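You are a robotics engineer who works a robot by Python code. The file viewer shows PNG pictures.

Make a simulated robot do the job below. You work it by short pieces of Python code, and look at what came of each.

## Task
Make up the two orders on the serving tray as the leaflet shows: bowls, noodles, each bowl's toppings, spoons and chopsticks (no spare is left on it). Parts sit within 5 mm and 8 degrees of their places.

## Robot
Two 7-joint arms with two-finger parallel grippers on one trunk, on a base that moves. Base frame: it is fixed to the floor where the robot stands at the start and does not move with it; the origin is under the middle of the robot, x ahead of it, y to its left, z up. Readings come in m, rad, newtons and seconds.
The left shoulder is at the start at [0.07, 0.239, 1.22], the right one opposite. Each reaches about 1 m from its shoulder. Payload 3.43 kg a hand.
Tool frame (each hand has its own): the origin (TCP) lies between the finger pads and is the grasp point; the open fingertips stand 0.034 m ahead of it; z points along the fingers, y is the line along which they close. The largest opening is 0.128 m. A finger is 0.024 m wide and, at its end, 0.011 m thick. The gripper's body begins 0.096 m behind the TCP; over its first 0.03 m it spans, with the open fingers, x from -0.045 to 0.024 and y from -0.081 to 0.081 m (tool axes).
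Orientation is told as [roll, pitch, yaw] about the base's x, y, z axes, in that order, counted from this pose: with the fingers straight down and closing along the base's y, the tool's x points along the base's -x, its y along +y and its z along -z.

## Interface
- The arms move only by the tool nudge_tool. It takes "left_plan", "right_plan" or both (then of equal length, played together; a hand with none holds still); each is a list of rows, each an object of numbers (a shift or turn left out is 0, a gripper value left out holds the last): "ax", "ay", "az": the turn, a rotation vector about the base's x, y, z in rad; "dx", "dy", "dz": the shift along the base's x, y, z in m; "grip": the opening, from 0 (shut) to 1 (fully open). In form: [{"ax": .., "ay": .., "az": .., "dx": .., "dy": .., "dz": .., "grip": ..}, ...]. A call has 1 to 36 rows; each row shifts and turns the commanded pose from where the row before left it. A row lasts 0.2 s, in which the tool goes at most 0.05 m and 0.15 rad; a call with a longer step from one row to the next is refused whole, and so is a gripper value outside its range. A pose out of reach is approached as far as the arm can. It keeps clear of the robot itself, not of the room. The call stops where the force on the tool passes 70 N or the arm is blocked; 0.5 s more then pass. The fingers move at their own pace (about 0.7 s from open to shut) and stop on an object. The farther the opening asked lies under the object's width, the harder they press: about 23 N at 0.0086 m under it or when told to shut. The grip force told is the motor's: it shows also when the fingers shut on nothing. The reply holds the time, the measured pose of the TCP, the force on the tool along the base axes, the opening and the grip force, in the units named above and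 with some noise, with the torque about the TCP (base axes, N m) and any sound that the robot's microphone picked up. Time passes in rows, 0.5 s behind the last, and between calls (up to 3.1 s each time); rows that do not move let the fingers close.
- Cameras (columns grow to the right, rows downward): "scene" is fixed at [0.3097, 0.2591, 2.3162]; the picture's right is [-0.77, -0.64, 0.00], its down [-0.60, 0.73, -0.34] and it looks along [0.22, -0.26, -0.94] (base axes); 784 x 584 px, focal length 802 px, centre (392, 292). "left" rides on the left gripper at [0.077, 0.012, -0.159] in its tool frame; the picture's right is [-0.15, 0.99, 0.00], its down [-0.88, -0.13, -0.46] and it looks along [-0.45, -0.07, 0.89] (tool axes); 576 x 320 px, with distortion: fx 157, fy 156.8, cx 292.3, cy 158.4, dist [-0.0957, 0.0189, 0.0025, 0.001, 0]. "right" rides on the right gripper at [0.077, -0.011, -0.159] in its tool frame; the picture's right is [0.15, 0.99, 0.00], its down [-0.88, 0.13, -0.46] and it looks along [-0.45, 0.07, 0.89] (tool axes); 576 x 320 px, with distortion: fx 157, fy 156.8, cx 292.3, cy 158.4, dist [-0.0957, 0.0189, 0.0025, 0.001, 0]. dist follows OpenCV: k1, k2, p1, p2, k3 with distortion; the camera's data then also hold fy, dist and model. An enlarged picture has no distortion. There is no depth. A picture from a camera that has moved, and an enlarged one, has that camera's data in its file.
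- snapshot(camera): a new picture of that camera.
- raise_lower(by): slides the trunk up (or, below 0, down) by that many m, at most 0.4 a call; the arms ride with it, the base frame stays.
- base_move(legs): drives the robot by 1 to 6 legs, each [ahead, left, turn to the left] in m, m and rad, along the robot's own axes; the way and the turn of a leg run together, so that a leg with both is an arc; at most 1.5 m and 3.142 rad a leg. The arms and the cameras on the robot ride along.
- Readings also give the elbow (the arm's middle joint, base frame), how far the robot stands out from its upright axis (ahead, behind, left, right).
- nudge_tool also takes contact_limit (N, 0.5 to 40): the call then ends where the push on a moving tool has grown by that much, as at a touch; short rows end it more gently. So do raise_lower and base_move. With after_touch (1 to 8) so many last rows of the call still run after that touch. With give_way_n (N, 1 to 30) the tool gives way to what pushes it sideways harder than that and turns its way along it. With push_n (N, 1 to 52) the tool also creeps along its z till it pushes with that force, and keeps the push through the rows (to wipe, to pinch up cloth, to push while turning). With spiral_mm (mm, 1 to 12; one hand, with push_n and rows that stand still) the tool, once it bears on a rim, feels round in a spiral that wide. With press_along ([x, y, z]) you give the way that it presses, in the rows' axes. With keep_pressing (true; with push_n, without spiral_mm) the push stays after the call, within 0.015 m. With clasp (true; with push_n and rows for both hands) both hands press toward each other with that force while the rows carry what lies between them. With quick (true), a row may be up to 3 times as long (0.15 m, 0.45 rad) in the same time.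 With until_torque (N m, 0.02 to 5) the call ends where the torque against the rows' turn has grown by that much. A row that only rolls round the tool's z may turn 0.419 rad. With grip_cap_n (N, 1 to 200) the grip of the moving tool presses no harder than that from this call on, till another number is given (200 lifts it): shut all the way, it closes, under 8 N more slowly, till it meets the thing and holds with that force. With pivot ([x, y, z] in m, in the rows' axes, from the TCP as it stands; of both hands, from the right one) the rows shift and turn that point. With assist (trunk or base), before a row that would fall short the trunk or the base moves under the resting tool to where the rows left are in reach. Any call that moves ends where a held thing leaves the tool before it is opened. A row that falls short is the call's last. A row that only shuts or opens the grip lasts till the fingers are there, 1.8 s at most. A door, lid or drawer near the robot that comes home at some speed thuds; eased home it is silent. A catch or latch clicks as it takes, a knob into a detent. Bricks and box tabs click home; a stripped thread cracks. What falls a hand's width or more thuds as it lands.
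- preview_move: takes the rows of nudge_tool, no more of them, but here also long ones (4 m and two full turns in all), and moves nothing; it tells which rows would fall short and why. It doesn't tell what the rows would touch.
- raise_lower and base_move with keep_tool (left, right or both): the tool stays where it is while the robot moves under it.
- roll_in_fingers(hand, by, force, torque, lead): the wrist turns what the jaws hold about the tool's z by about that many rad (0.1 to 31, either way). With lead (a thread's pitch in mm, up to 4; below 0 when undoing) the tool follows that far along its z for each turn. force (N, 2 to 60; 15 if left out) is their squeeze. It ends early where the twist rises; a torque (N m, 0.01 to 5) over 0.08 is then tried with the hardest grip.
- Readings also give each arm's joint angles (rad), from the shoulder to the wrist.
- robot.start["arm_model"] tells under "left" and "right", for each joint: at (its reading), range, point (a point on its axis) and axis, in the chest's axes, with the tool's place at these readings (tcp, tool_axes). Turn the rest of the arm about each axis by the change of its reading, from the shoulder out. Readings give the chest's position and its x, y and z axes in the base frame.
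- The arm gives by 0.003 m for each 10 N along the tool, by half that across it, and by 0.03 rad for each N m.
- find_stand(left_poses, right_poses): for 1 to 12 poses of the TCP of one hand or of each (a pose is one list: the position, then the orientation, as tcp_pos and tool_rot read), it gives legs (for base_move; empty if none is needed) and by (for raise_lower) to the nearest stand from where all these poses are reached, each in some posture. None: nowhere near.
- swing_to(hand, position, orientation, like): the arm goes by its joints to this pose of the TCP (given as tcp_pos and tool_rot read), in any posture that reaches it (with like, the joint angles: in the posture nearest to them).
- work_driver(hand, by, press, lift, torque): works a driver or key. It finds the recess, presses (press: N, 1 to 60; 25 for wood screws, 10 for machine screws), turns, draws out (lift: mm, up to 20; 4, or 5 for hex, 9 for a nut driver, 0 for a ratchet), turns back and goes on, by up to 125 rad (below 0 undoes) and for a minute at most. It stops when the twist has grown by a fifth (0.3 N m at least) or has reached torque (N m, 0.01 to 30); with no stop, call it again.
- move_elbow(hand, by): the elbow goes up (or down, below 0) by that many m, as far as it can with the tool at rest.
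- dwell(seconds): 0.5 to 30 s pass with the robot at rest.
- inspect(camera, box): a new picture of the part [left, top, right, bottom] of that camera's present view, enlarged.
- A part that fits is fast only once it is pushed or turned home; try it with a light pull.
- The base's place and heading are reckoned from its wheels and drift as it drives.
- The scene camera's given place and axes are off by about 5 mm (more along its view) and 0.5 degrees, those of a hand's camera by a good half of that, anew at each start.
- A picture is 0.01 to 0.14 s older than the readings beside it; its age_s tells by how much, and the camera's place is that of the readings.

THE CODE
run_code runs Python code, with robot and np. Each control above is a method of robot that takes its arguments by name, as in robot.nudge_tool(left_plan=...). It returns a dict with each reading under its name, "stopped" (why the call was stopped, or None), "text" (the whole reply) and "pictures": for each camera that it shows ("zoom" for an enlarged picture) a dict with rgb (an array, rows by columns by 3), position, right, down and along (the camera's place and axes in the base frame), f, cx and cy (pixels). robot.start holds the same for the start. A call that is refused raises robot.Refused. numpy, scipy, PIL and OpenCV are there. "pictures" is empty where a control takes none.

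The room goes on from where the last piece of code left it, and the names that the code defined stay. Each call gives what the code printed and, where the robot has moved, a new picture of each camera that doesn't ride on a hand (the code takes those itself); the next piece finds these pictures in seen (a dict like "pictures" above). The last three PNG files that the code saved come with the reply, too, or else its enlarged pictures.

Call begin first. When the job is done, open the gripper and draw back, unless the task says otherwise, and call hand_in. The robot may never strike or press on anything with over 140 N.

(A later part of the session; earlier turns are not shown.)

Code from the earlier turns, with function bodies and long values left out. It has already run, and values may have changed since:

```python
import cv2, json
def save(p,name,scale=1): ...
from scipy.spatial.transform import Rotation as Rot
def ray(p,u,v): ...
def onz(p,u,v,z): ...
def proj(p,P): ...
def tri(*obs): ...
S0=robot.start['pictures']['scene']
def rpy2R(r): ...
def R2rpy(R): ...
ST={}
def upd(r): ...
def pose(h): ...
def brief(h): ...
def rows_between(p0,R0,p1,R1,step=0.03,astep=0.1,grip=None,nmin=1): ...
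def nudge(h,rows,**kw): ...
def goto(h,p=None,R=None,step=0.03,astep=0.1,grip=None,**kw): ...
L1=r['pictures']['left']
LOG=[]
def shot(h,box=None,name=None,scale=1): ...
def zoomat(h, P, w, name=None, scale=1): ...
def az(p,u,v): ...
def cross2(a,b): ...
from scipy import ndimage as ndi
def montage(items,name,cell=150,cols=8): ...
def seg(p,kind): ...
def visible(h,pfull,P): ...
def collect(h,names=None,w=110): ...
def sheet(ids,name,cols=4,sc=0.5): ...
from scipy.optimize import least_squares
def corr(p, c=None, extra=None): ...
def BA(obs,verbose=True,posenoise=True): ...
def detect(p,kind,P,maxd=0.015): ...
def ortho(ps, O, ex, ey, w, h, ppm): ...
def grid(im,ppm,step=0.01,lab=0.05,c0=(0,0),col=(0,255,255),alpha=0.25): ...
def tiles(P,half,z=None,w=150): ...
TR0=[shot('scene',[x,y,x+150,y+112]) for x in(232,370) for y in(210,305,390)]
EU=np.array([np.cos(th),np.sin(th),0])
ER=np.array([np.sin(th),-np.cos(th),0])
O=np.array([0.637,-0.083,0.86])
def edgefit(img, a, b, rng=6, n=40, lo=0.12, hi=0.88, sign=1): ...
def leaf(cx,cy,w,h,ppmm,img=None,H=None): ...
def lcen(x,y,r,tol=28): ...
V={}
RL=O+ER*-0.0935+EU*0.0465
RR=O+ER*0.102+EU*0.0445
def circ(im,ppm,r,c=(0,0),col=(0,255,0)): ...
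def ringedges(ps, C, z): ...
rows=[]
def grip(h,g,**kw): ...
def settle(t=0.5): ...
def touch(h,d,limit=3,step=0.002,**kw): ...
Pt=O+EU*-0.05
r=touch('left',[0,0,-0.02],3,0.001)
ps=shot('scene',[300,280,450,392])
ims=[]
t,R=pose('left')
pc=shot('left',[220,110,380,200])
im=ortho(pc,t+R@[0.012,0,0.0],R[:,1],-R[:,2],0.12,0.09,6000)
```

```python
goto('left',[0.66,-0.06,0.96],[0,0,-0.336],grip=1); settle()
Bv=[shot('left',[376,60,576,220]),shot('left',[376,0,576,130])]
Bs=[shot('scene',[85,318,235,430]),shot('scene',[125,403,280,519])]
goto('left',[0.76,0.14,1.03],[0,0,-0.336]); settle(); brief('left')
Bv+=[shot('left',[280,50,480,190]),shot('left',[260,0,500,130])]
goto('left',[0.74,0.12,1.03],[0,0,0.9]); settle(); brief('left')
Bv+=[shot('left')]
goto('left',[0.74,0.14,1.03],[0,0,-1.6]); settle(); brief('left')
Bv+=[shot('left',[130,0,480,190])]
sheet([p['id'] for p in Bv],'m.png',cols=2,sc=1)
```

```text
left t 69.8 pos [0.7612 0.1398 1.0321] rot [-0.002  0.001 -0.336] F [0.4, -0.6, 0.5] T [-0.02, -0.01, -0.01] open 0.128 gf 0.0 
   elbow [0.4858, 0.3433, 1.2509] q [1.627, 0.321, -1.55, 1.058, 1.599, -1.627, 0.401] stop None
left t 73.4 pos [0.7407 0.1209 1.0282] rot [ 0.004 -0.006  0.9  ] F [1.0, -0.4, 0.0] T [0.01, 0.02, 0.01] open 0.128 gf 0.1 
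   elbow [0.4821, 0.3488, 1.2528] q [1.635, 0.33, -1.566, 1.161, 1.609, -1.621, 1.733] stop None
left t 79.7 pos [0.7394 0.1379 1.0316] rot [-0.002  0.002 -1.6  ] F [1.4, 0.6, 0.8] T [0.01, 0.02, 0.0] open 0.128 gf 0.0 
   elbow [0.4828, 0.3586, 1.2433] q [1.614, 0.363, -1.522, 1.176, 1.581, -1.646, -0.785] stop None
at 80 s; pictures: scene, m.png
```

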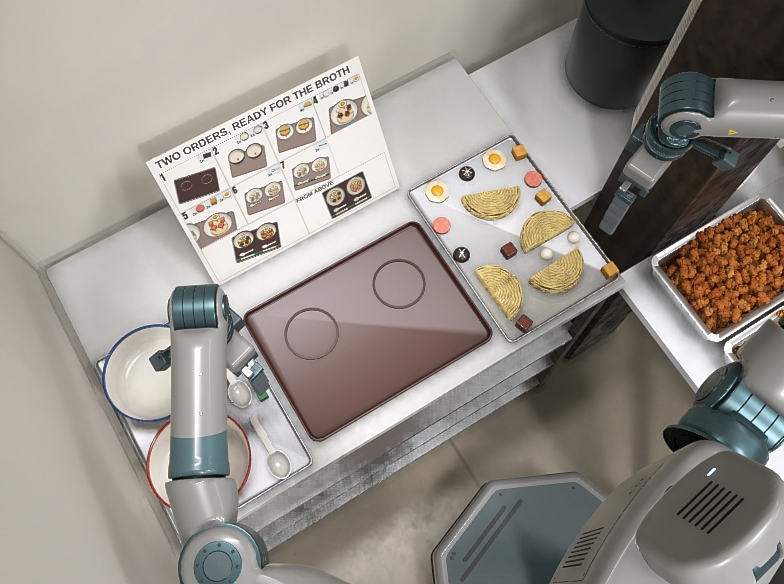

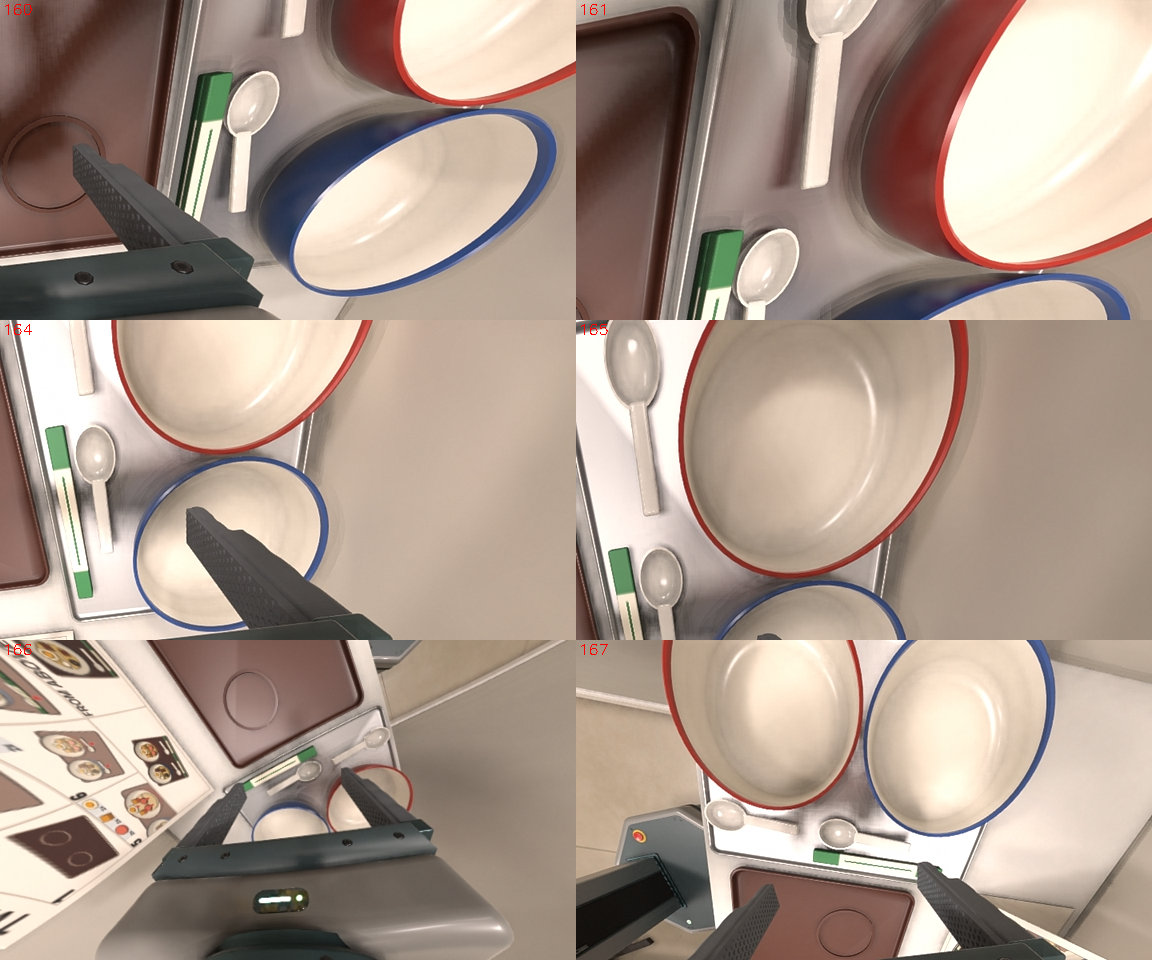

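```python
def colmask(p,col):
    hsv=cv2.cvtColor(cv2.GaussianBlur(p['rgb'],(0,0),0.6),cv2.COLOR_RGB2HSV).astype(float); H=hsv[...,0]*2;S=hsv[...,1]/255;V=hsv[...,2]/255
    return ((S>0.35)&(H>195)&(H<250)) if col=='blue' else ((S>0.5)&((H<12)|(H>345))&(V>0.42))
def rimpts(p,col,C,r0=0.089,win=0.012,n=90):
    # returns pixel points of the inner and outer border of the coloured band
    q=corr(p); m=colmask(p,col).astype(np.float32); out=[]
    rs=np.arange(r0-win,r0+win,0.0001)
    for a in np.arange(n)*2*np.pi/n:
        d=np.array([np.cos(a),np.sin(a),0]); uv=proj(q,np.array(C)+rs[:,None]*d)
        if uv.min()<1 or uv[:,0].max()>m.shape[1]-1 or uv[:,1].max()>m.shape[0]-1: continue
        v=ndi.map_coordinates(m,[uv[:,1]-.5,uv[:,0]-.5],order=1)>0.5
        if not v.any() or v[0]: continue
        i0=np.argmax(v); i1=i0+np.argmin(v[i0:]) if not v[i0:].all() else None
        vd=(np.array(C)+r0*d-q['position']); s=(vd@d)/-vd[2]   # >0: inner face is seen
        if i1 is not None and i1-i0<15: continue
        out.append((a,s,uv[i0],None if i1 is None else uv[i1]))
    return q,out
def fitrim(ps,col,C,fixz=None,fixr=None):
    C=np.array(C,float)
    for it in range(3):
        data=[]
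        for p in ps:
            q,o=rimpts(p,col,C)
            for a,s,ui,uo in o:
                if uo is not None and s>-0.05: data.append((ray(q,*uo),s,1))
                if s<0.05: data.append((ray(q,*ui),s,0))
        oo=np.array([d[0][0] for d in data]);dd=np.array([d[0][1] for d in data]);ss=np.array([d[1] for d in data]);kk=np.array([d[2] for d in data])
        def res(x):
            z=x[2] if fixz is None else fixz
            P=oo+dd*((z-oo[:,2])/dd[:,2])[:,None]
            ro,ri=(x[3],x[4]) if fixr is None else fixr
            return np.r_[(np.hypot(P[:,0]-x[0],P[:,1]-x[1])-np.where(kk==1,ro,ri))/0.0003,(x[2]-C[2]),x[3]-.091,x[4]-.087]
        s=least_squares(res,[*C,0.091,0.087],loss='soft_l1',x_scale=0.001); C=s.x[:3].copy()
        if fixz is not None: C[2]=fixz
    return C,s.x[3:],len(data),np.median(np.abs(s.fun))*0.3
SC=corr(S0)
Cb=onz(SC,153,373,0.92); Cr=onz(SC,198,461,0.92)
fb=fitrim(Bs+[Bv[0],Bv[2],Bv[3],Bv[5]],'blue',Cb); fr=fitrim(Bs+[Bv[0],Bv[1],Bv[2],Bv[3],Bv[5]],'red',Cr); print(fb,fr)
Cb,Cr=fb[0],fr[0]; print(np.linalg.norm(Cb-Cr))
# outer profile of the red and blue bowl: carve by silhouettes
def carve(p,col,C):
    q=corr(p); hsv=cv2.cvtColor(p['rgb'],cv2.COLOR_RGB2HSV).astype(float); H=hsv[...,0]*2;S=hsv[...,1]/255
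    m=((S>0.4)&(H>195)&(H<250)) if col=='blue' else ((S>0.55)&((H<14)|(H>345)))
    lab,n=ndi.label(m); m=lab==np.argmax(np.bincount(lab.ravel())[1:])+1
    d=q['position']-C; a0=np.arctan2(d[1],d[0]); out=[]
    for z in np.arange(C[2]-0.005,0.853,-0.005):
        best=0
        for r in np.arange(0.093,0.03,-0.0005):
            aa=a0+np.linspace(-1.7,1.7,69); uv=proj(q,np.c_[C[0]+r*np.cos(aa),C[1]+r*np.sin(aa),np.full(len(aa),z)]).astype(int)
            ok=(uv[:,0]>=0)&(uv[:,0]<576)&(uv[:,1]>=0)&(uv[:,1]<320); uv=uv[ok]
            if hullm[uv[:,1],uv[:,0]].all(): best=r;break
        out.append((round(z,3),round(best,4)))
    return out
p=Bv[0]; hsv=cv2.cvtColor(p['rgb'],cv2.COLOR_RGB2HSV).astype(float); m=(hsv[...,1]>100)&(hsv[...,0]>97)&(hsv[...,0]<125); m[:,:255]=0; m[262:,:275]=0
yy,xx=np.nonzero(m); hullm=np.zeros(m.shape,np.uint8); cv2.fillConvexPoly(hullm,cv2.convexHull(np.stack([xx,yy],1).astype(np.int32)),1); hullm=cv2.dilate(hullm,np.ones((2,2)))>0
print([(float(a),float(b)) for a,b in carve(p,'blue',Cb)])
```

```text
(array([0.8673, 0.2361, 0.9159]), array([0.0895, 0.0871]), 337, np.float64(0.5351354314107742)) (array([0.6936, 0.2969, 0.9166]), array([0.09 , 0.087]), 349, np.float64(0.38771335198709017))
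0.18401459739144135
[(0.911, 0.0875), (0.906, 0.0845), (0.901, 0.0815), (0.896, 0.079), (0.891, 0.0765), (0.886, 0.0735), (0.881, 0.071), (0.876, 0.068), (0.871, 0.0625), (0.866, 0.0565), (0.861, 0.051), (0.856, 0.0445)]
at 80 s; pictures: none, as the robot has not moved
```

```python
goto('left',[0.70,0.0,1.0],[0,0,-0.336])
Rside=Rot.from_euler('z',-0.336).as_matrix()@rpy2R([0.6,0,0])
goto('left',[0.63,-0.10,0.955],Rside); settle(); brief('left')
pb=zoomat('left',Cb-[0,0,0.03],110); pr=zoomat('left',Cr-[0,0,0.03],125)
ims=[]
for p,C in((pb,Cb),(pr,Cr)):
    d=C-corr(p)['position']; d[2]=0; d/=np.linalg.norm(d); ex=np.array([d[1],-d[0],0])
    im=ortho(p,[C[0],C[1],0.885],ex,[0,0,1],0.22,0.12,5000); ims.append(grid(im,5000,0.01,0.05,c0=(0,0.885),alpha=0.25))
save(np.vstack(ims),'a.png')
```

```text
left t 85.3 pos [ 0.6308 -0.1007  0.9525] rot [ 0.595 -0.001 -0.337] F [0.5, 0.2, -0.1] T [-0.02, 0.01, -0.01] open 0.128 gf 0.1 
   elbow [0.4744, 0.0934, 1.2167] q [1.574, -0.278, -1.803, 1.066, 1.361, -1.866, 0.981] stop None
at 85 s; pictures: scene, a.png
```

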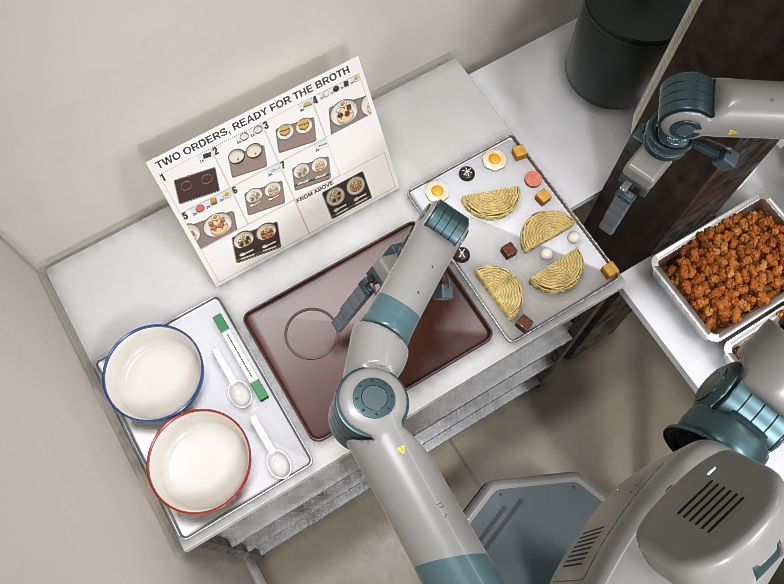

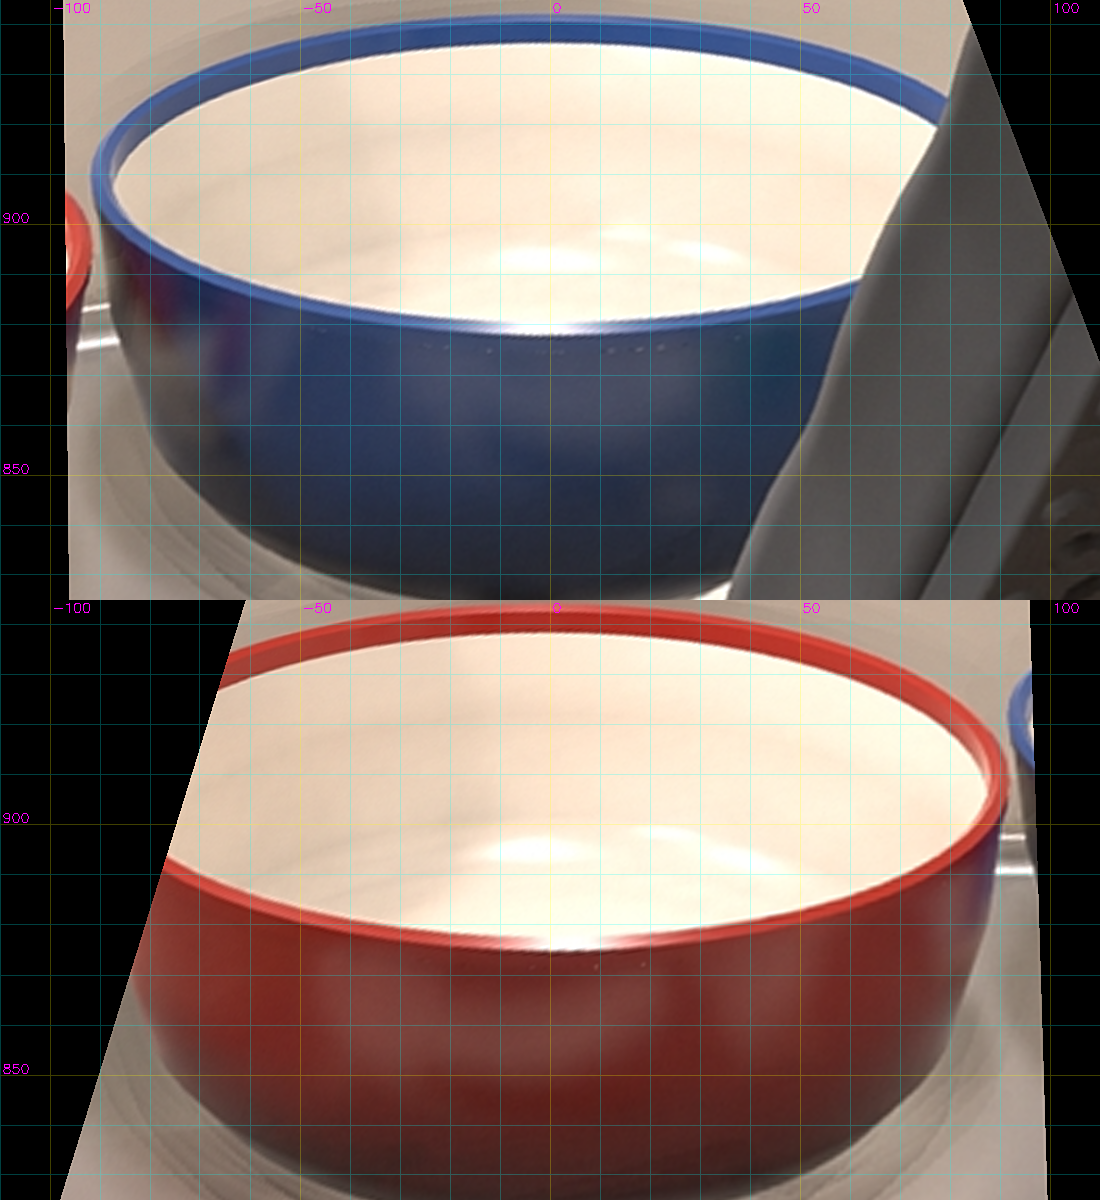

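```python
L1['cam']='left'; q=corr(L1)
print('skirting',onz(q,779/2,2/2,0.08),onz(q,703/2,226/2,0.08),'floor',onz(q,762/2,2/2,0.0),onz(q,692/2,222/2,0.0))
print('table edge',onz(SC,185,552,0.85),onz(SC,40,268,0.85))
goto('left',[0.68,0.03,1.0],[0,0,-0.336]); brief('left')
r=upd(robot.move_elbow(hand='left',by=0.12)); brief('left'); print(r['text'][-300:])
goto('left',[0.70,0.08,1.0],[0,0,-0.336]); brief('left')
goto('left',[0.72,0.12,1.0],[0,0,-0.6]); brief('left')
```

```text
skirting [-0.0376  0.7077  0.08  ] [0.6381 0.4603 0.08  ] floor [-0.069   0.6949  0.    ] [0.6352 0.4424 0.    ]
table edge [0.6204 0.4284 0.85  ] [1.2154 0.2275 0.85  ]
left t 87.2 pos [0.6789 0.0305 1.0013] rot [ 0.001 -0.002 -0.335] F [-0.4, -0.1, 0.2] T [-0.02, -0.03, -0.01] open 0.128 gf 0.1 
   elbow [0.494, 0.3185, 1.2275] q [1.583, 0.258, -1.538, 1.356, 1.569, -1.607, 0.763] stop None
left t 88.8 pos [0.6793 0.0317 1.0023] rot [ 0.002  0.    -0.335] F [0.3, 1.1, -0.8] T [0.0, 0.01, 0.04] open 0.128 gf 0.0 
   elbow [0.4785, 0.2884, 1.3415] q [1.895, 0.182, -2.091, 1.356, 2.002, -1.216, 0.677] stop None
right_elbow: [0.0708, -0.6017, 1.4551]
trunk travel left (down, up): [-0.702, 0.238]
robot x, y, heading: [-0.0017, -0.0017, -0.001]
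stands out: [0.734, 0.299, 0.371, 0.692]
chest position: [0.0038, -0.0021, 1.2207]
chest axes: [[1.0, 0.0001, -0.0035], [-0.0001, 1.0, 0.0016], [0.0035, -0.0016, 1.0]]
left t 89.9 pos [0.7001 0.0785 0.9997] rot [-0.001  0.    -0.335] F [0.6, 0.2, 0.4] T [-0.02, -0.01, 0.01] open 0.128 gf 0.1 
   elbow [0.4736, 0.3174, 1.3357] q [1.885, 0.251, -2.103, 1.323, 1.997, -1.23, 0.581] stop None
left t 91.1 pos [0.7202 0.1213 0.9998] rot [-0.001  0.005 -0.6  ] F [0.0, -0.5, 0.0] T [-0.02, 0.02, 0.0] open 0.128 gf 0.1 
   elbow [0.4731, 0.3433, 1.327] q [1.859, 0.307, -2.08, 1.265, 1.976, -1.274, 0.225] stop None
at 91 s; pictures: scene
```

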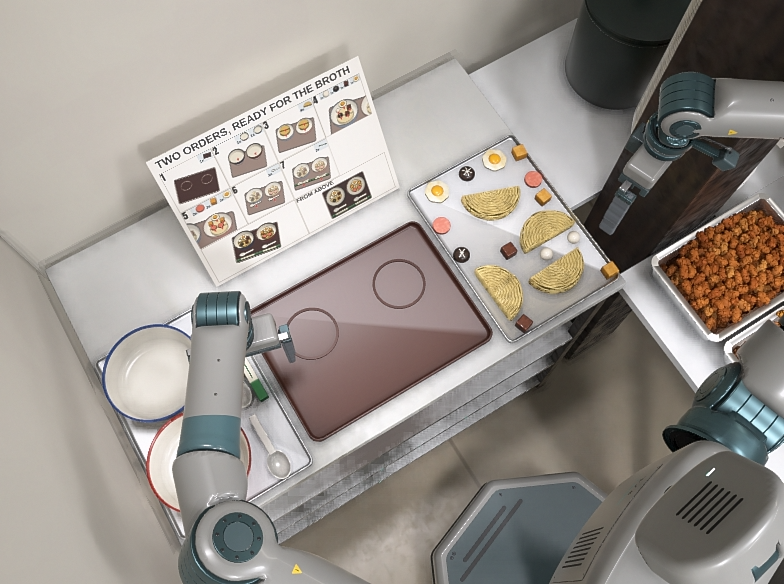

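```python
TH_=-0.336; EU=np.array([np.cos(TH_),np.sin(TH_),0]); ER=np.array([np.sin(TH_),-np.cos(TH_),0]); EZ=np.array([0,0,1.])
def Ryaw(yaw,roll=0,pitch=0): return Rot.from_euler('z',yaw).as_matrix()@rpy2R([roll,pitch,0])
def wallgap(): e=np.array(ST['left_elbow']); return round(0.64-(e@-ER)-0.08,3)
def fine(h,p,R,tol=0.0006,n=3):
    for i in range(n):
        t,R0=avgpose(h)
        e=np.array(p)-t; a=Rot.from_matrix(R@R0.T).as_rotvec()
        if np.linalg.norm(e)<tol and np.linalg.norm(a)<0.005: break
        nudge(h,rows_between(t,R0,p,R))
    return e,a
def avgpose(h,n=2):
    ts=[];Rs=[]
    for i in range(n):
        settle(); t,R=pose(h); ts.append(t);Rs.append(R)
    return np.mean(ts,0),Rot.from_matrix(Rs).mean().as_matrix()
def bowlgrasp(C,psi):
    yv=np.array([-np.sin(psi),np.cos(psi),0]); R=Ryaw(psi,0.14)
    tip=np.array([C[0],C[1],0.894])-yv*0.0857
    return tip-R[:,2]*0.034,R
G,RG=bowlgrasp(Cb,-1.035); print(G)
goto('left',G+[0,0,0.06],RG,grip=0.25); brief('left'); print(wallgap())
print(fine('left',G-RG[:,2]*0.035,RG))
r=goto('left',G,RG,step=0.005,contact_limit=4); print(fine('left',G,RG)); brief('left')
p=shot('left',[200,80,400,191],'l.png',2)
```

```text
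[0.7895 0.1899 0.9277]
left t 92.7 pos [0.7898 0.1897 0.9882] rot [ 0.14  -0.005 -1.035] F [0.0, 0.4, 0.9] T [-0.01, 0.04, 0.0] open 0.032 gf 0.0 
   elbow [0.4782, 0.3527, 1.3005] q [1.796, 0.33, -2.072, 1.093, 1.833, -1.248, -0.34] stop None
0.069
(array([ 0.0002,  0.0011, -0.0006]), array([-0.0049, -0.0035,  0.0015]))
(array([-0.0001,  0.0005,  0.    ]), array([ 0.0002, -0.0022,  0.001 ]))
left t 103.7 pos [0.7896 0.1894 0.9276] rot [ 0.138  0.001 -1.036] F [0.7, 0.5, -0.2] T [0.01, -0.01, 0.04] open 0.032 gf 0.1 
   elbow [0.4825, 0.3436, 1.2688] q [1.717, 0.316, -2.094, 1.068, 1.799, -1.182, -0.333] stop None
at 104 s; pictures: scene, l.png
```

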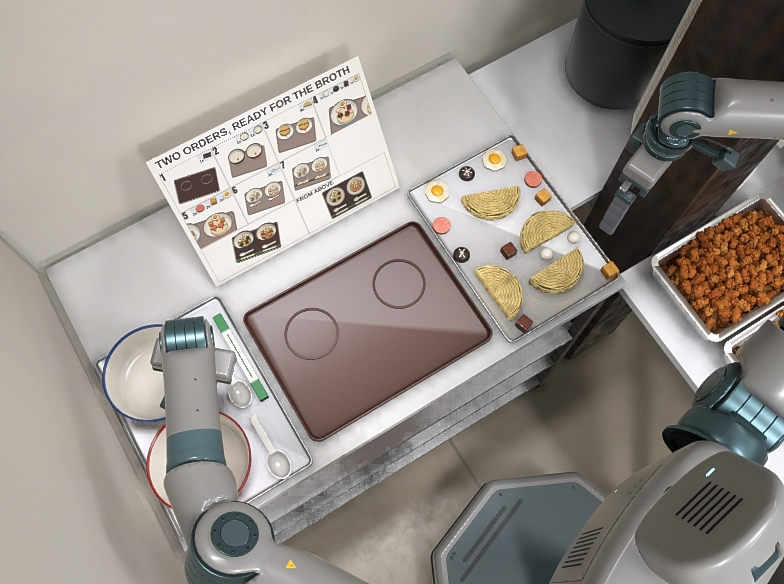

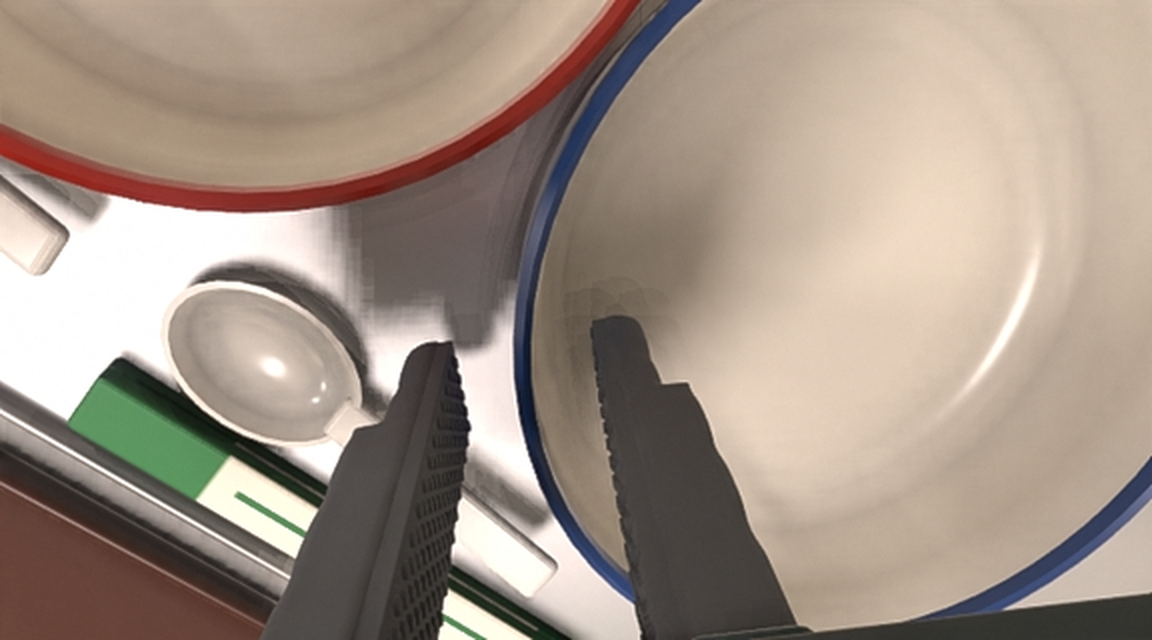

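```python
r=settle(1); F0=np.array(ST['left_ft_force']);T0=np.array(ST['left_ft_torque'])
nudge('left',[dict(grip=g) for g in (0.2,0.16,0.12,0.09,0.06,0.03,0.0)]+[dict(grip=0.0)]*2); settle(1); brief('left')
p1=shot('left',[200,50,460,195])
goto('left',G+[0,0,0.015],RG,step=0.004); settle(1); brief('left')
p2=shot('left',[200,50,460,195])
sheet([p1['id'],p2['id']],'m.png',cols=2,sc=1)
```

```text
left t 108.1 pos [0.7895 0.1903 0.9279] rot [ 0.138  0.003 -1.035] F [-0.4, 0.2, 0.1] T [-0.08, 0.13, -0.02] open 0.0042 gf 23.2 
   elbow [0.4837, 0.3455, 1.2657] q [1.716, 0.316, -2.093, 1.068, 1.798, -1.182, -0.333] stop None
left t 110.7 pos [0.7892 0.1903 0.9441] rot [ 0.142  0.    -1.037] F [0.7, -0.1, -2.2] T [-0.08, 0.17, -0.02] open 0.0042 gf 23.8 
   elbow [0.4819, 0.348, 1.2766] q [1.742, 0.319, -2.103, 1.086, 1.81, -1.185, -0.328] stop None
at 111 s; pictures: scene, m.png
```

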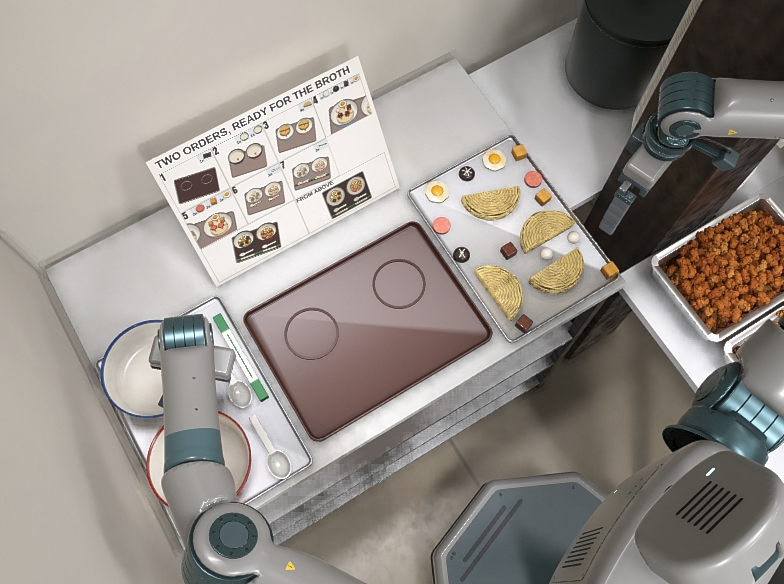

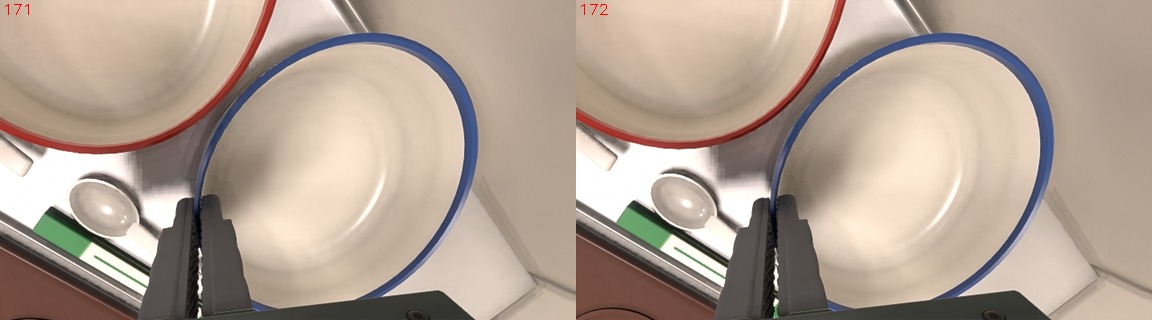

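```python
def fitcircle(ps,col,C,n=(0,0,1),r=None,level=False,smin=0.2):
    # circle of the inner colour border (where the inside is seen)
    C=np.array(C,float); nn=np.array(n,float); rr=0.0865 if r is None else r
    for it in range(4):
        e1=np.cross([0,1,0],nn);e1/=np.linalg.norm(e1);e2=np.cross(nn,e1); data=[]
        for p in ps:
            q=corr(p); m=colmask(p,col).astype(np.float32); rs=np.arange(rr-0.012,rr+0.012,0.0001)
            g=p['rgb'].astype(np.float32); ch=g[...,0] if col=='blue' else g[...,1]
            for a in np.arange(180)*np.pi/90:
                d=e1*np.cos(a)+e2*np.sin(a); uv=proj(q,C+rs[:,None]*d)
                if uv.min()<1 or uv[:,0].max()>m.shape[1]-1 or uv[:,1].max()>m.shape[0]-1: continue
                vd=C+rr*d-q['position']
                if (vd@d)/-(vd@nn)<smin: continue
                v=ndi.map_coordinates(m,[uv[:,1]-.5,uv[:,0]-.5],order=1)>0.5
                if not v.any() or v[0]: continue
                i0=np.argmax(v)
                if i0<20 or i0>len(rs)-16: continue
                c=ndi.map_coordinates(ch,[uv[:,1]-.5,uv[:,0]-.5],order=1); hi=c[i0-20:i0-15].mean(); lo=c[i0+8:i0+14].mean()
                if hi<100 or hi-lo<40: continue
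                j=i0-20+np.argmax(c[i0-20:i0+15]<(hi+lo)/2); data.append(ray(q,*uv[j]))
        oo=np.array([d[0] for d in data]);dd=np.array([d[1] for d in data])
        def res(x):
            n_=np.array([0,0,1.]) if level else np.array([x[3],x[4],1])/np.linalg.norm([x[3],x[4],1])
            P=oo+dd*(((x[:3]-oo)@n_)/(dd@n_))[:,None]
            return np.r_[(np.linalg.norm(P-x[:3],axis=1)-(x[5] if r is None else r))/0.0002,x[3:5]*0.1,x[5]-0.0865]
        s=least_squares(res,[*C,nn[0]/nn[2],nn[1]/nn[2],rr],loss='soft_l1',x_scale=0.001); x=s.x
        C=x[:3].copy(); nn=np.array([0,0,1.]) if level else np.array([x[3],x[4],1])/np.linalg.norm([x[3],x[4],1]); rr=x[5] if r is None else r
    return C,nn,rr,len(data),round(np.median(np.abs(s.fun))*0.2,3)
print(fitcircle(Bs+[Bv[0],Bv[2],Bv[3],Bv[5],pb,LOG[170]],'blue',Cb-[0,0,.004],level=True))
print(fitcircle(Bs+[Bv[0],Bv[1],Bv[2],Bv[3],Bv[5],pr],'red',Cr-[0,0,.004],level=True))
goto('left',G+[0,0,0.085],RG,step=0.012); settle(1); brief('left')
p3=shot('left',[240,50,440,190]); p4=shot('scene',[60,280,230,407],'a.png')
```

```text
(array([0.867 , 0.2362, 0.9103]), array([0., 0., 1.]), np.float64(0.08711707909206697), 364, np.float64(0.504))
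(array([0.6931, 0.2967, 0.9105]), array([0., 0., 1.]), np.float64(0.08727500764459503), 327, np.float64(0.251))
left t 113.3 pos [0.7896 0.1894 1.0118] rot [ 0.142  0.    -1.037] F [0.9, -0.2, -2.9] T [-0.05, 0.17, -0.01] open 0.0042 gf 23.0 
   elbow [0.4741, 0.352, 1.3137] q [1.836, 0.326, -2.073, 1.089, 1.855, -1.279, -0.353] stop None
at 113 s; pictures: scene, a.png
```

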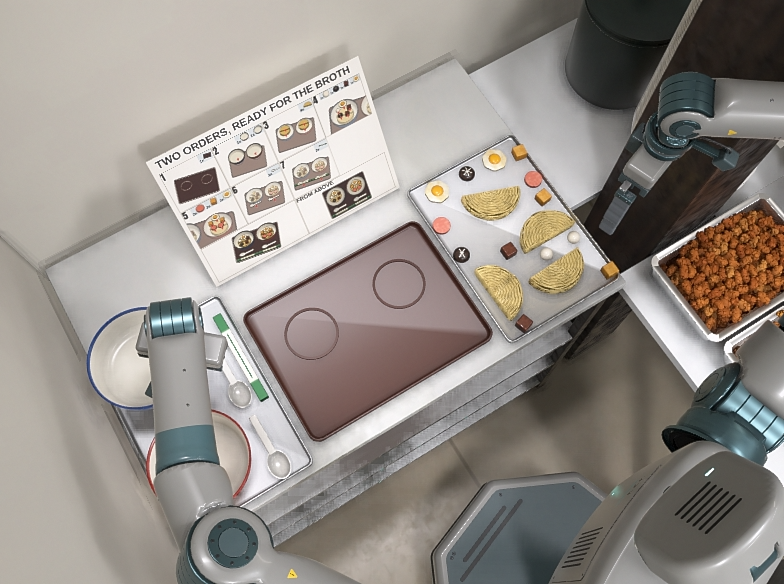

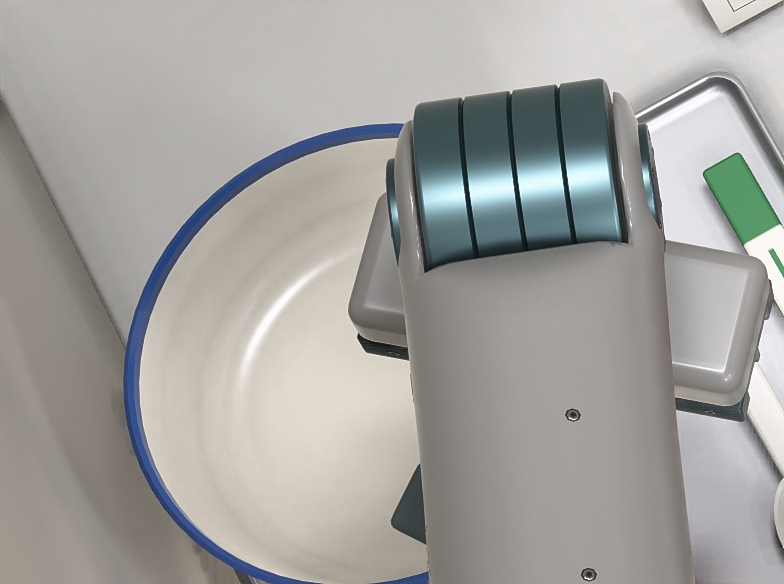

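```python
RL=np.r_[onz(SC,*proj(SC,RL)[0],0.8557)[:2],0.853]; RR=np.r_[onz(SC,*proj(SC,RR)[0],0.8557)[:2],0.853]
print(RL,RR,np.linalg.norm(RL-RR),np.arctan2(*(RR-RL)[:2]*[1,-1]))
rin=0.0872
t,R=pose('left')
print('hand only',fitcircle([p3],'blue',Cb+[0,0,0.08],r=rin))
fc=fitcircle([p3,p4],'blue',Cb+[0,0,0.08],r=rin); print(fc)
off=fc[0]-t
goto('left',np.r_[RL[:2]-off[:2],t[2]],RG,step=0.015); goto('left',np.r_[RL[:2]-off[:2],0.96],RG,step=0.012); t,R=avgpose('left'); brief('left')
p3=shot('left',[240,50,440,190]); p4=zoomat('scene',RL+[0,0,0.09],170,'a.png')
fc=fitcircle([p3,p4],'blue',t+off,fc[1],r=rin); print(fc, R.T@(fc[0]-t), R.T@fc[1])
print('hand only',fitcircle([p3],'blue',t+off,fc[1],r=rin))
```

```text
[ 0.7121 -0.01    0.853 ] [ 0.6476 -0.1952  0.853 ] 0.1960861001037814 -0.33522982216541636
hand only (array([0.8695, 0.2307, 0.9943]), array([-0.0068, -0.0103,  0.9999]), 0.0872, 62, np.float64(0.059))
(array([0.8681, 0.233 , 0.9928]), array([-0.0386,  0.0112,  0.9992]), 0.0872, 124, np.float64(0.103))
left t 120.5 pos [ 0.6331 -0.0533  0.9585] rot [ 0.142 -0.005 -1.028] F [1.0, 0.5, -2.3] T [-0.08, 0.17, 0.01] open 0.0042 gf 23.1 
   elbow [0.4854, 0.2202, 1.3307] q [1.862, 0.021, -2.084, 1.473, 1.794, -1.157, 0.326] stop None
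(array([ 0.7116, -0.0106,  0.9412]), array([-0.0266,  0.0039,  0.9996]), 0.0872, 101, np.float64(0.101)) [-0.0039  0.0859  0.0297] [ 0.0121  0.1209 -0.9926]
hand only (array([ 0.7217, -0.0068,  0.937 ]), array([0.021 , 0.048 , 0.9986]), 0.0872, 51, np.float64(0.112))
at 120 s; pictures: scene, a.png
```

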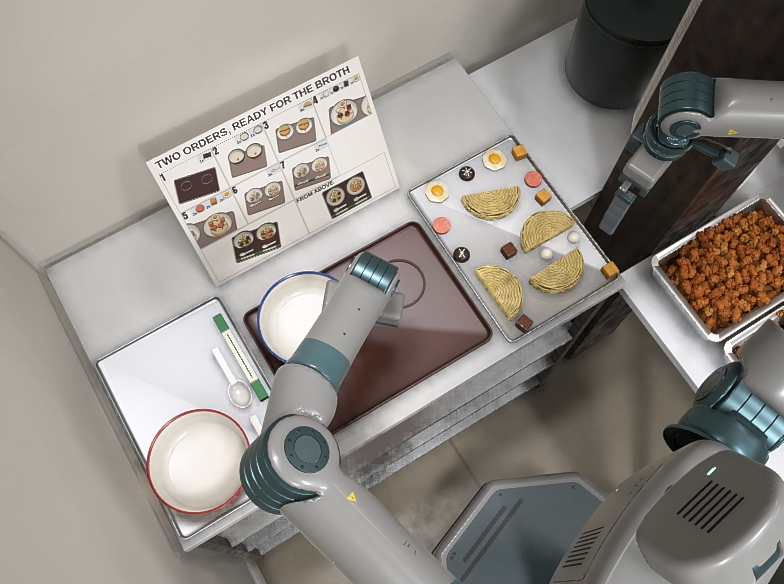

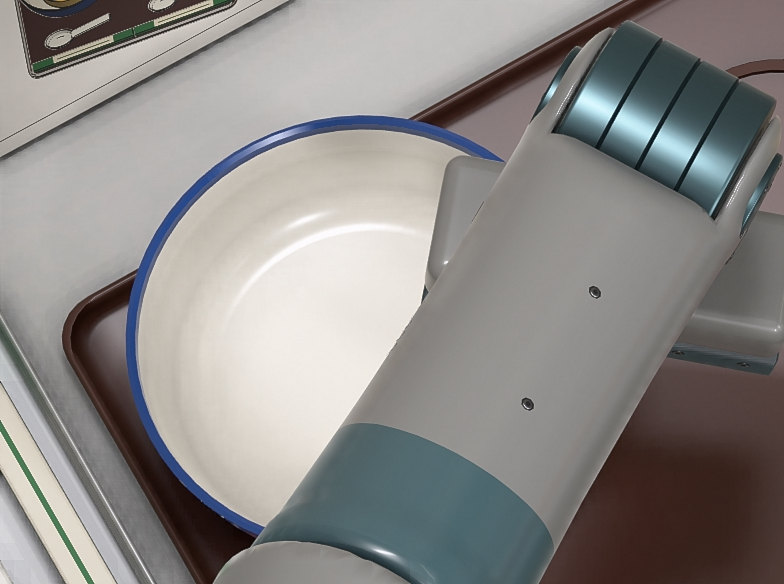

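```python
RIM=np.array([0.0872,-0.0057,0.0874,-0.0005,0.0903,-0.0008])  # (r,dz) far inner border, near inner edge, far outer edge
def rimdata(ps,col,C,nn,win=0.006):
    e1=np.cross([0,1,0],nn);e1/=np.linalg.norm(e1);e2=np.cross(nn,e1); data=[]
    for ip,p in enumerate(ps):
        q=corr(p); g=p['rgb'].astype(np.float32)
        ch=(g[...,2]-g[...,0])/(g.sum(2)+30) if col=='blue' else (g[...,0]-g[...,1])/(g.sum(2)+30)
        lum=g.mean(2); m=colmask(p,col).astype(np.float32)
        for a in np.arange(180)*np.pi/90:
            d=e1*np.cos(a)+e2*np.sin(a); vd=C+0.088*d-q['position']; s=(vd@d)/-(vd@nn)
            for k in ((0,2) if s>0.15 else (1,) if s<0.02 else (2,)):
                rs=np.arange(-win,win,0.0001)*(1 if k<2 else -1); uv=proj(q,C+nn*RIM[2*k+1]+(RIM[2*k]+rs)[:,None]*d)
                if uv.min()<1 or uv[:,0].max()>m.shape[1]-1 or uv[:,1].max()>m.shape[0]-1: continue
                xy=[uv[:,1]-.5,uv[:,0]-.5]; v=ndi.map_coordinates(m,xy,order=1)>0.5
                if not v.any(): continue
                i0=np.argmax(v)
                if i0<16 or i0>len(rs)-16 or not v[i0:i0+14].all(): continue
                c=ndi.map_coordinates(lum,xy,order=1); hi=c[i0-16:i0-12].mean(); lo=c[i0+8:i0+13].mean()
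                if hi<135 or hi-lo<30: continue
                j=i0-16+np.argmax(c[i0-16:i0+14]<(hi+lo)/2); data.append((*ray(q,*uv[j]),k,ip))
    return [np.array([d[i] for d in data]) for i in range(4)]
def rimres(D,C,n_,rim):
    oo,dd,kk,_=D; Ck=C+n_*rim[2*kk+1][:,None]
    P=oo+dd*(((Ck-oo)@n_)/(dd@n_))[:,None]
    return (np.linalg.norm(P-Ck,axis=1)-rim[2*kk])/0.0003
def nv(a,b): return np.array([a,b,1])/np.linalg.norm([a,b,1])
PB=Bs+[Bv[0],Bv[2],Bv[3],Bv[5],LOG[170]]; PR=Bs+[Bv[1],Bv[2],Bv[3],Bv[5],LOG[170]]
Db=rimdata(PB,'blue',Cb,EZ); Dr=rimdata(PR,'red',Cr,EZ)
s=least_squares(lambda x:np.r_[rimres(Db,np.r_[x[0:2],0.916],EZ,x[4:]),rimres(Dr,np.r_[x[2:4],0.916],EZ,x[4:])],np.r_[Cb[:2],Cr[:2],RIM],loss='soft_l1',x_scale=0.001)
print(s.x,np.median(np.abs(s.fun))*.3,np.bincount(Db[2]),np.bincount(Dr[2])); RIM=s.x[4:]; Cb=np.r_[s.x[:2],.916]; Cr=np.r_[s.x[2:4],.916]
def fitbowl(ps,col,C,nn=EZ,level=False,fixz=None):
    C=np.array(C,float)
    for it in range(3):
        D=rimdata(ps,col,C,nn,0.008 if it==0 else 0.005)
        f=lambda x:np.r_[rimres(D,np.r_[x[:2],x[2] if fixz is None else fixz],EZ if level else nv(*x[3:5]),RIM),x[3:5]/0.1,(x[2]-C[2])/0.05]
        s=least_squares(f,[*C,*(nn[:2]/nn[2])],loss='soft_l1',x_scale=0.001); C=s.x[:3].copy(); nn=EZ if level else nv(*s.x[3:5])
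        if fixz is not None: C[2]=fixz
    return C,nn,np.bincount(D[3]),round(np.median(np.abs(s.fun))*.3,3)
p0=LOG[170]
f=fitbowl([p0],'blue',Cb); print('before closing',f,p0['R'].T@(f[0]-p0['tcp']),p0['R'].T@f[1])
for ps in ([LOG[171]],[LOG[172]],[p3],[p3,p4]):
    p0=ps[0]; f=fitbowl(ps,'blue',p0['tcp']+p0['R']@[-0.002,0.087,0.024]); print(f,p0['R'].T@(f[0]-p0['tcp']),p0['R'].T@f[1])
```

```text
[ 0.8672  0.236   0.6934  0.2968  0.087  -0.0052  0.0867  0.0007  0.0901
 -0.    ] 0.40049937936055546 [191 245 320] [264 229 236]
before closing (array([0.8681, 0.2365, 0.9162]), array([0.0035, 0.0036, 1.    ]), array([39]), np.float64(0.049)) [0.0006 0.0891 0.0239] [ 0.0024  0.1424 -0.9898]
(array([0.8688, 0.2324, 0.918 ]), array([ 0.0031, -0.0139,  0.9999]), array([109]), np.float64(0.126)) [-0.0043  0.0875  0.0221] [-0.0105  0.1332 -0.991 ]
(array([0.8681, 0.2307, 0.9322]), array([-0.0035, -0.0147,  0.9999]), array([116]), np.float64(0.096)) [-0.0054  0.0859  0.0243] [-0.0109  0.1311 -0.9913]
(array([ 0.7127, -0.0117,  0.9477]), array([-0.0027, -0.0078,  1.    ]), array([125]), np.float64(0.093)) [-0.0054  0.0872  0.0234] [-0.0103  0.1353 -0.9908]
(array([ 0.7127, -0.011 ,  0.9475]), array([-0.0029, -0.002 ,  1.    ]), array([136, 101]), np.float64(0.305)) [-0.0049  0.0876  0.0237] [-0.0052  0.1381 -0.9904]
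at 120 s; pictures: none, as the robot has not moved
```

```python
t,R=avgpose('left'); tgt=np.r_[t[:2]+RL[:2]-f[0][:2],0.936]
goto('left',tgt,R,step=0.006); print(fine('left',tgt,R))
p3=shot('left',[240,50,440,190]); p4=zoomat('scene',RL+[0,0,0.07],170)
f=fitbowl([p3,p4],'blue',RL+[0,0,0.072]); print(f,f[0]-RL); brief('left')
r=touch('left',[0,0,-0.014],2.5,0.0007); settle(1); brief('left')
p3=shot('left',[240,50,440,190]); p4=zoomat('scene',RL+[0,0,0.07],170)
f=fitbowl([p3,p4],'blue',RL+[0,0,0.063]); print(f,f[0]-RL)
```

```text
(array([-0.0004, -0.0007, -0.0004]), array([-0.0003, -0.0014,  0.    ]))
(array([ 0.7108, -0.0096,  0.923 ]), array([-0.0093, -0.0027,  1.    ]), array([111,  98]), np.float64(0.311)) [-0.0013  0.0004  0.07  ]
left t 128.2 pos [ 0.6325 -0.0518  0.9359] rot [ 0.141 -0.004 -1.028] F [-0.3, -0.2, -2.3] T [-0.06, 0.21, 0.03] open 0.0042 gf 22.9 
   elbow [0.4881, 0.2157, 1.3169] q [1.831, 0.014, -2.107, 1.473, 1.766, -1.127, 0.342] stop None
STOPPED: stopped in row 16 (left hand): the force on the tool changed by as much as was asked; the commanded pose now lies on the row's line, as far along as the tool got
left t 132.8 pos [ 0.6335 -0.0525  0.929 ] rot [ 0.14  -0.004 -1.029] F [-1.5, 0.0, -2.5] T [-0.09, 0.17, 0.02] open 0.0042 gf 22.8 
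   elbow [0.4902, 0.2136, 1.3107] q [1.819, 0.01, -2.11, 1.468, 1.754, -1.122, 0.347] stop None
(array([ 0.7112, -0.0104,  0.9168]), array([-0.0038, -0.0026,  1.    ]), array([103, 100]), np.float64(0.194)) [-0.0009 -0.0004  0.0638]
at 133 s; pictures: scene, 320_zoom.png, 323_zoom.png, 324_zoom.png
```

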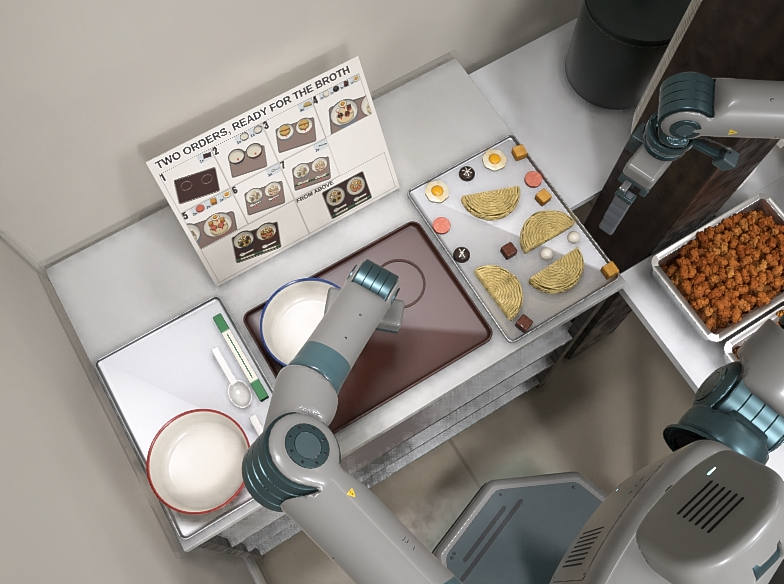

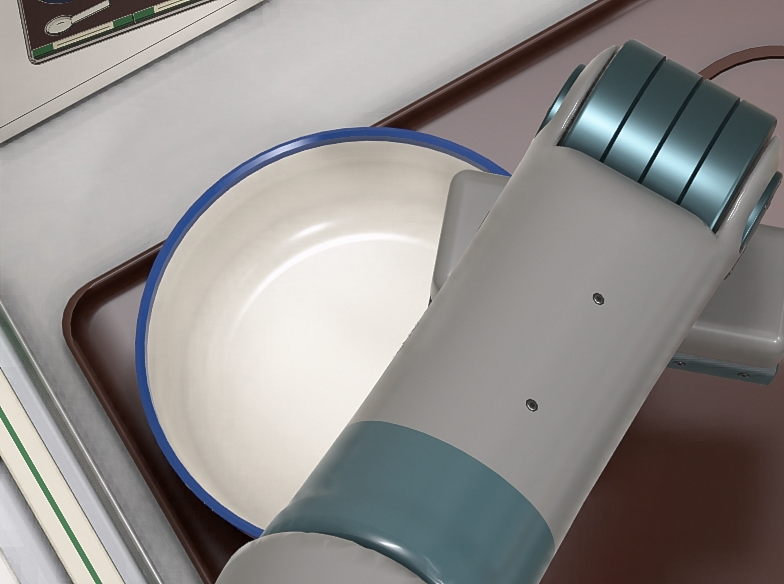

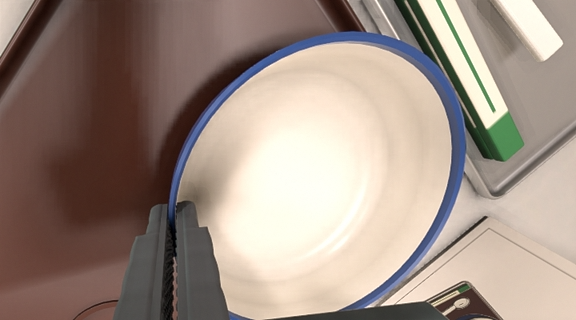

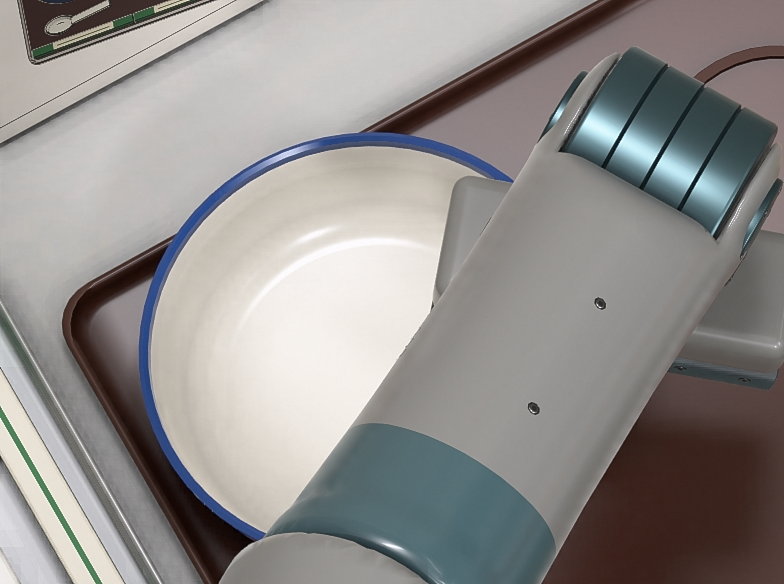

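```python
for i in range(5):
    nudge('left',[dict(dz=-0.001)]); settle(1.5); t,R=pose('left'); print(t,ST['left_ft_force'],ST['left_ft_torque'])
    if ST['left_ft_force'][2]>-0.5: break
p3=shot('left',[240,50,440,190]); p4=zoomat('scene',RL+[0,0,0.07],170)
f=fitbowl([p3,p4],'blue',RL+[0,0,0.063]); print(f,f[0]-RL); save(p3,'a.png')
```

```text
[ 0.6331 -0.0521  0.9288] [-0.4, -0.3, 0.4] [-0.07, 0.12, -0.01]
(array([ 0.7107, -0.0101,  0.9151]), array([-0.0175, -0.0027,  0.9998]), array([106,  98]), np.float64(0.205)) [-0.0014 -0.0001  0.0621]
at 135 s; pictures: scene, a.png
```

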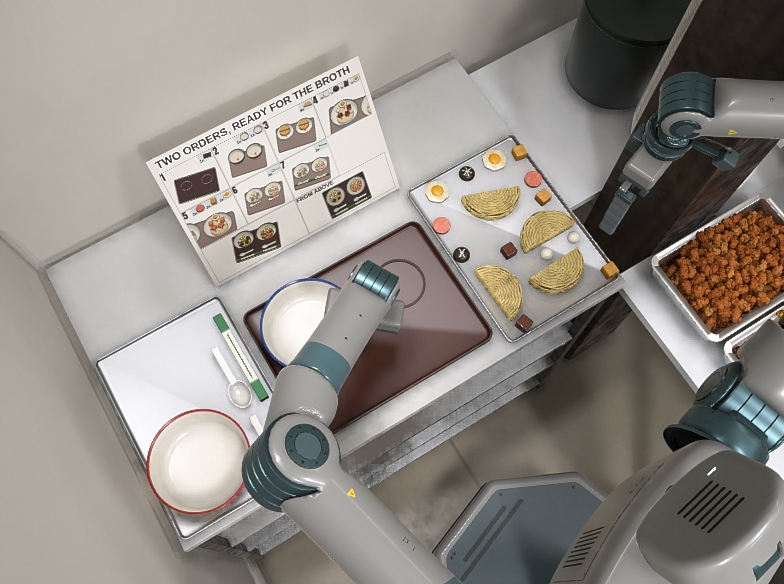

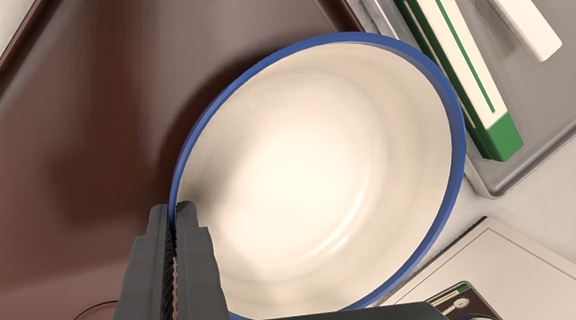

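```python
nudge('left',[dict(grip=g) for g in (0.04,0.07,0.1,0.15,0.2,0.22)]); settle(); brief('left')
t,R=pose('left'); goto('left',t-R[:,2]*0.05,R,step=0.01)
goto('left',[0.66,0.0,1.0],Ryaw(-0.5),grip=1); settle()
v1=zoomat('left',RL+[0,0,0.06],230)
goto('left',[0.62,-0.14,0.97],Ryaw(-0.336,0.2)); settle(); brief('left')
v2=zoomat('left',RL+[0,0,0.06],200,'b.png',2); p4=zoomat('scene',RL+[0,0,0.06],170,'a.png')
f=fitbowl([v1,v2,p4],'blue',RL+[0,0,0.063]); print(f,f[0]-RL)
for p in(v1,v2,p4): f=fitbowl([p],'blue',RL+[0,0,0.063],level=True,fixz=0.915); print(f,f[0]-RL)
```

```text
left t 137.1 pos [ 0.6322 -0.0528  0.9281] rot [ 0.143 -0.008 -1.029] F [-0.3, -0.1, 0.1] T [0.0, 0.03, 0.01] open 0.0279 gf 0.1 
   elbow [0.4911, 0.219, 1.31] q [1.817, 0.014, -2.11, 1.471, 1.749, -1.117, 0.349] stop None
left t 143.3 pos [ 0.6202 -0.138   0.971 ] rot [ 0.198 -0.005 -0.336] F [-0.7, -0.5, 0.1] T [-0.02, 0.04, 0.02] open 0.128 gf 0.0 
   elbow [0.4683, 0.1097, 1.3181] q [1.836, -0.234, -2.07, 1.175, 1.927, -1.339, 0.949] stop None
(array([ 0.711 , -0.01  ,  0.9162]), array([0.0017, 0.0034, 1.    ]), array([125, 142, 163]), np.float64(0.202)) [-0.0011  0.0001  0.0632]
(array([ 0.7113, -0.0106,  0.915 ]), array([0., 0., 1.]), array([125]), np.float64(0.389)) [-0.0008 -0.0006  0.062 ]
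(array([ 0.7122, -0.0096,  0.915 ]), array([0., 0., 1.]), array([140]), np.float64(0.294)) [0.0001 0.0005 0.062 ]
(array([ 0.7113, -0.01  ,  0.915 ]), array([0., 0., 1.]), array([166]), np.float64(0.295)) [-0.0008  0.0001  0.062 ]
at 143 s; pictures: scene, b.png, a.png
```

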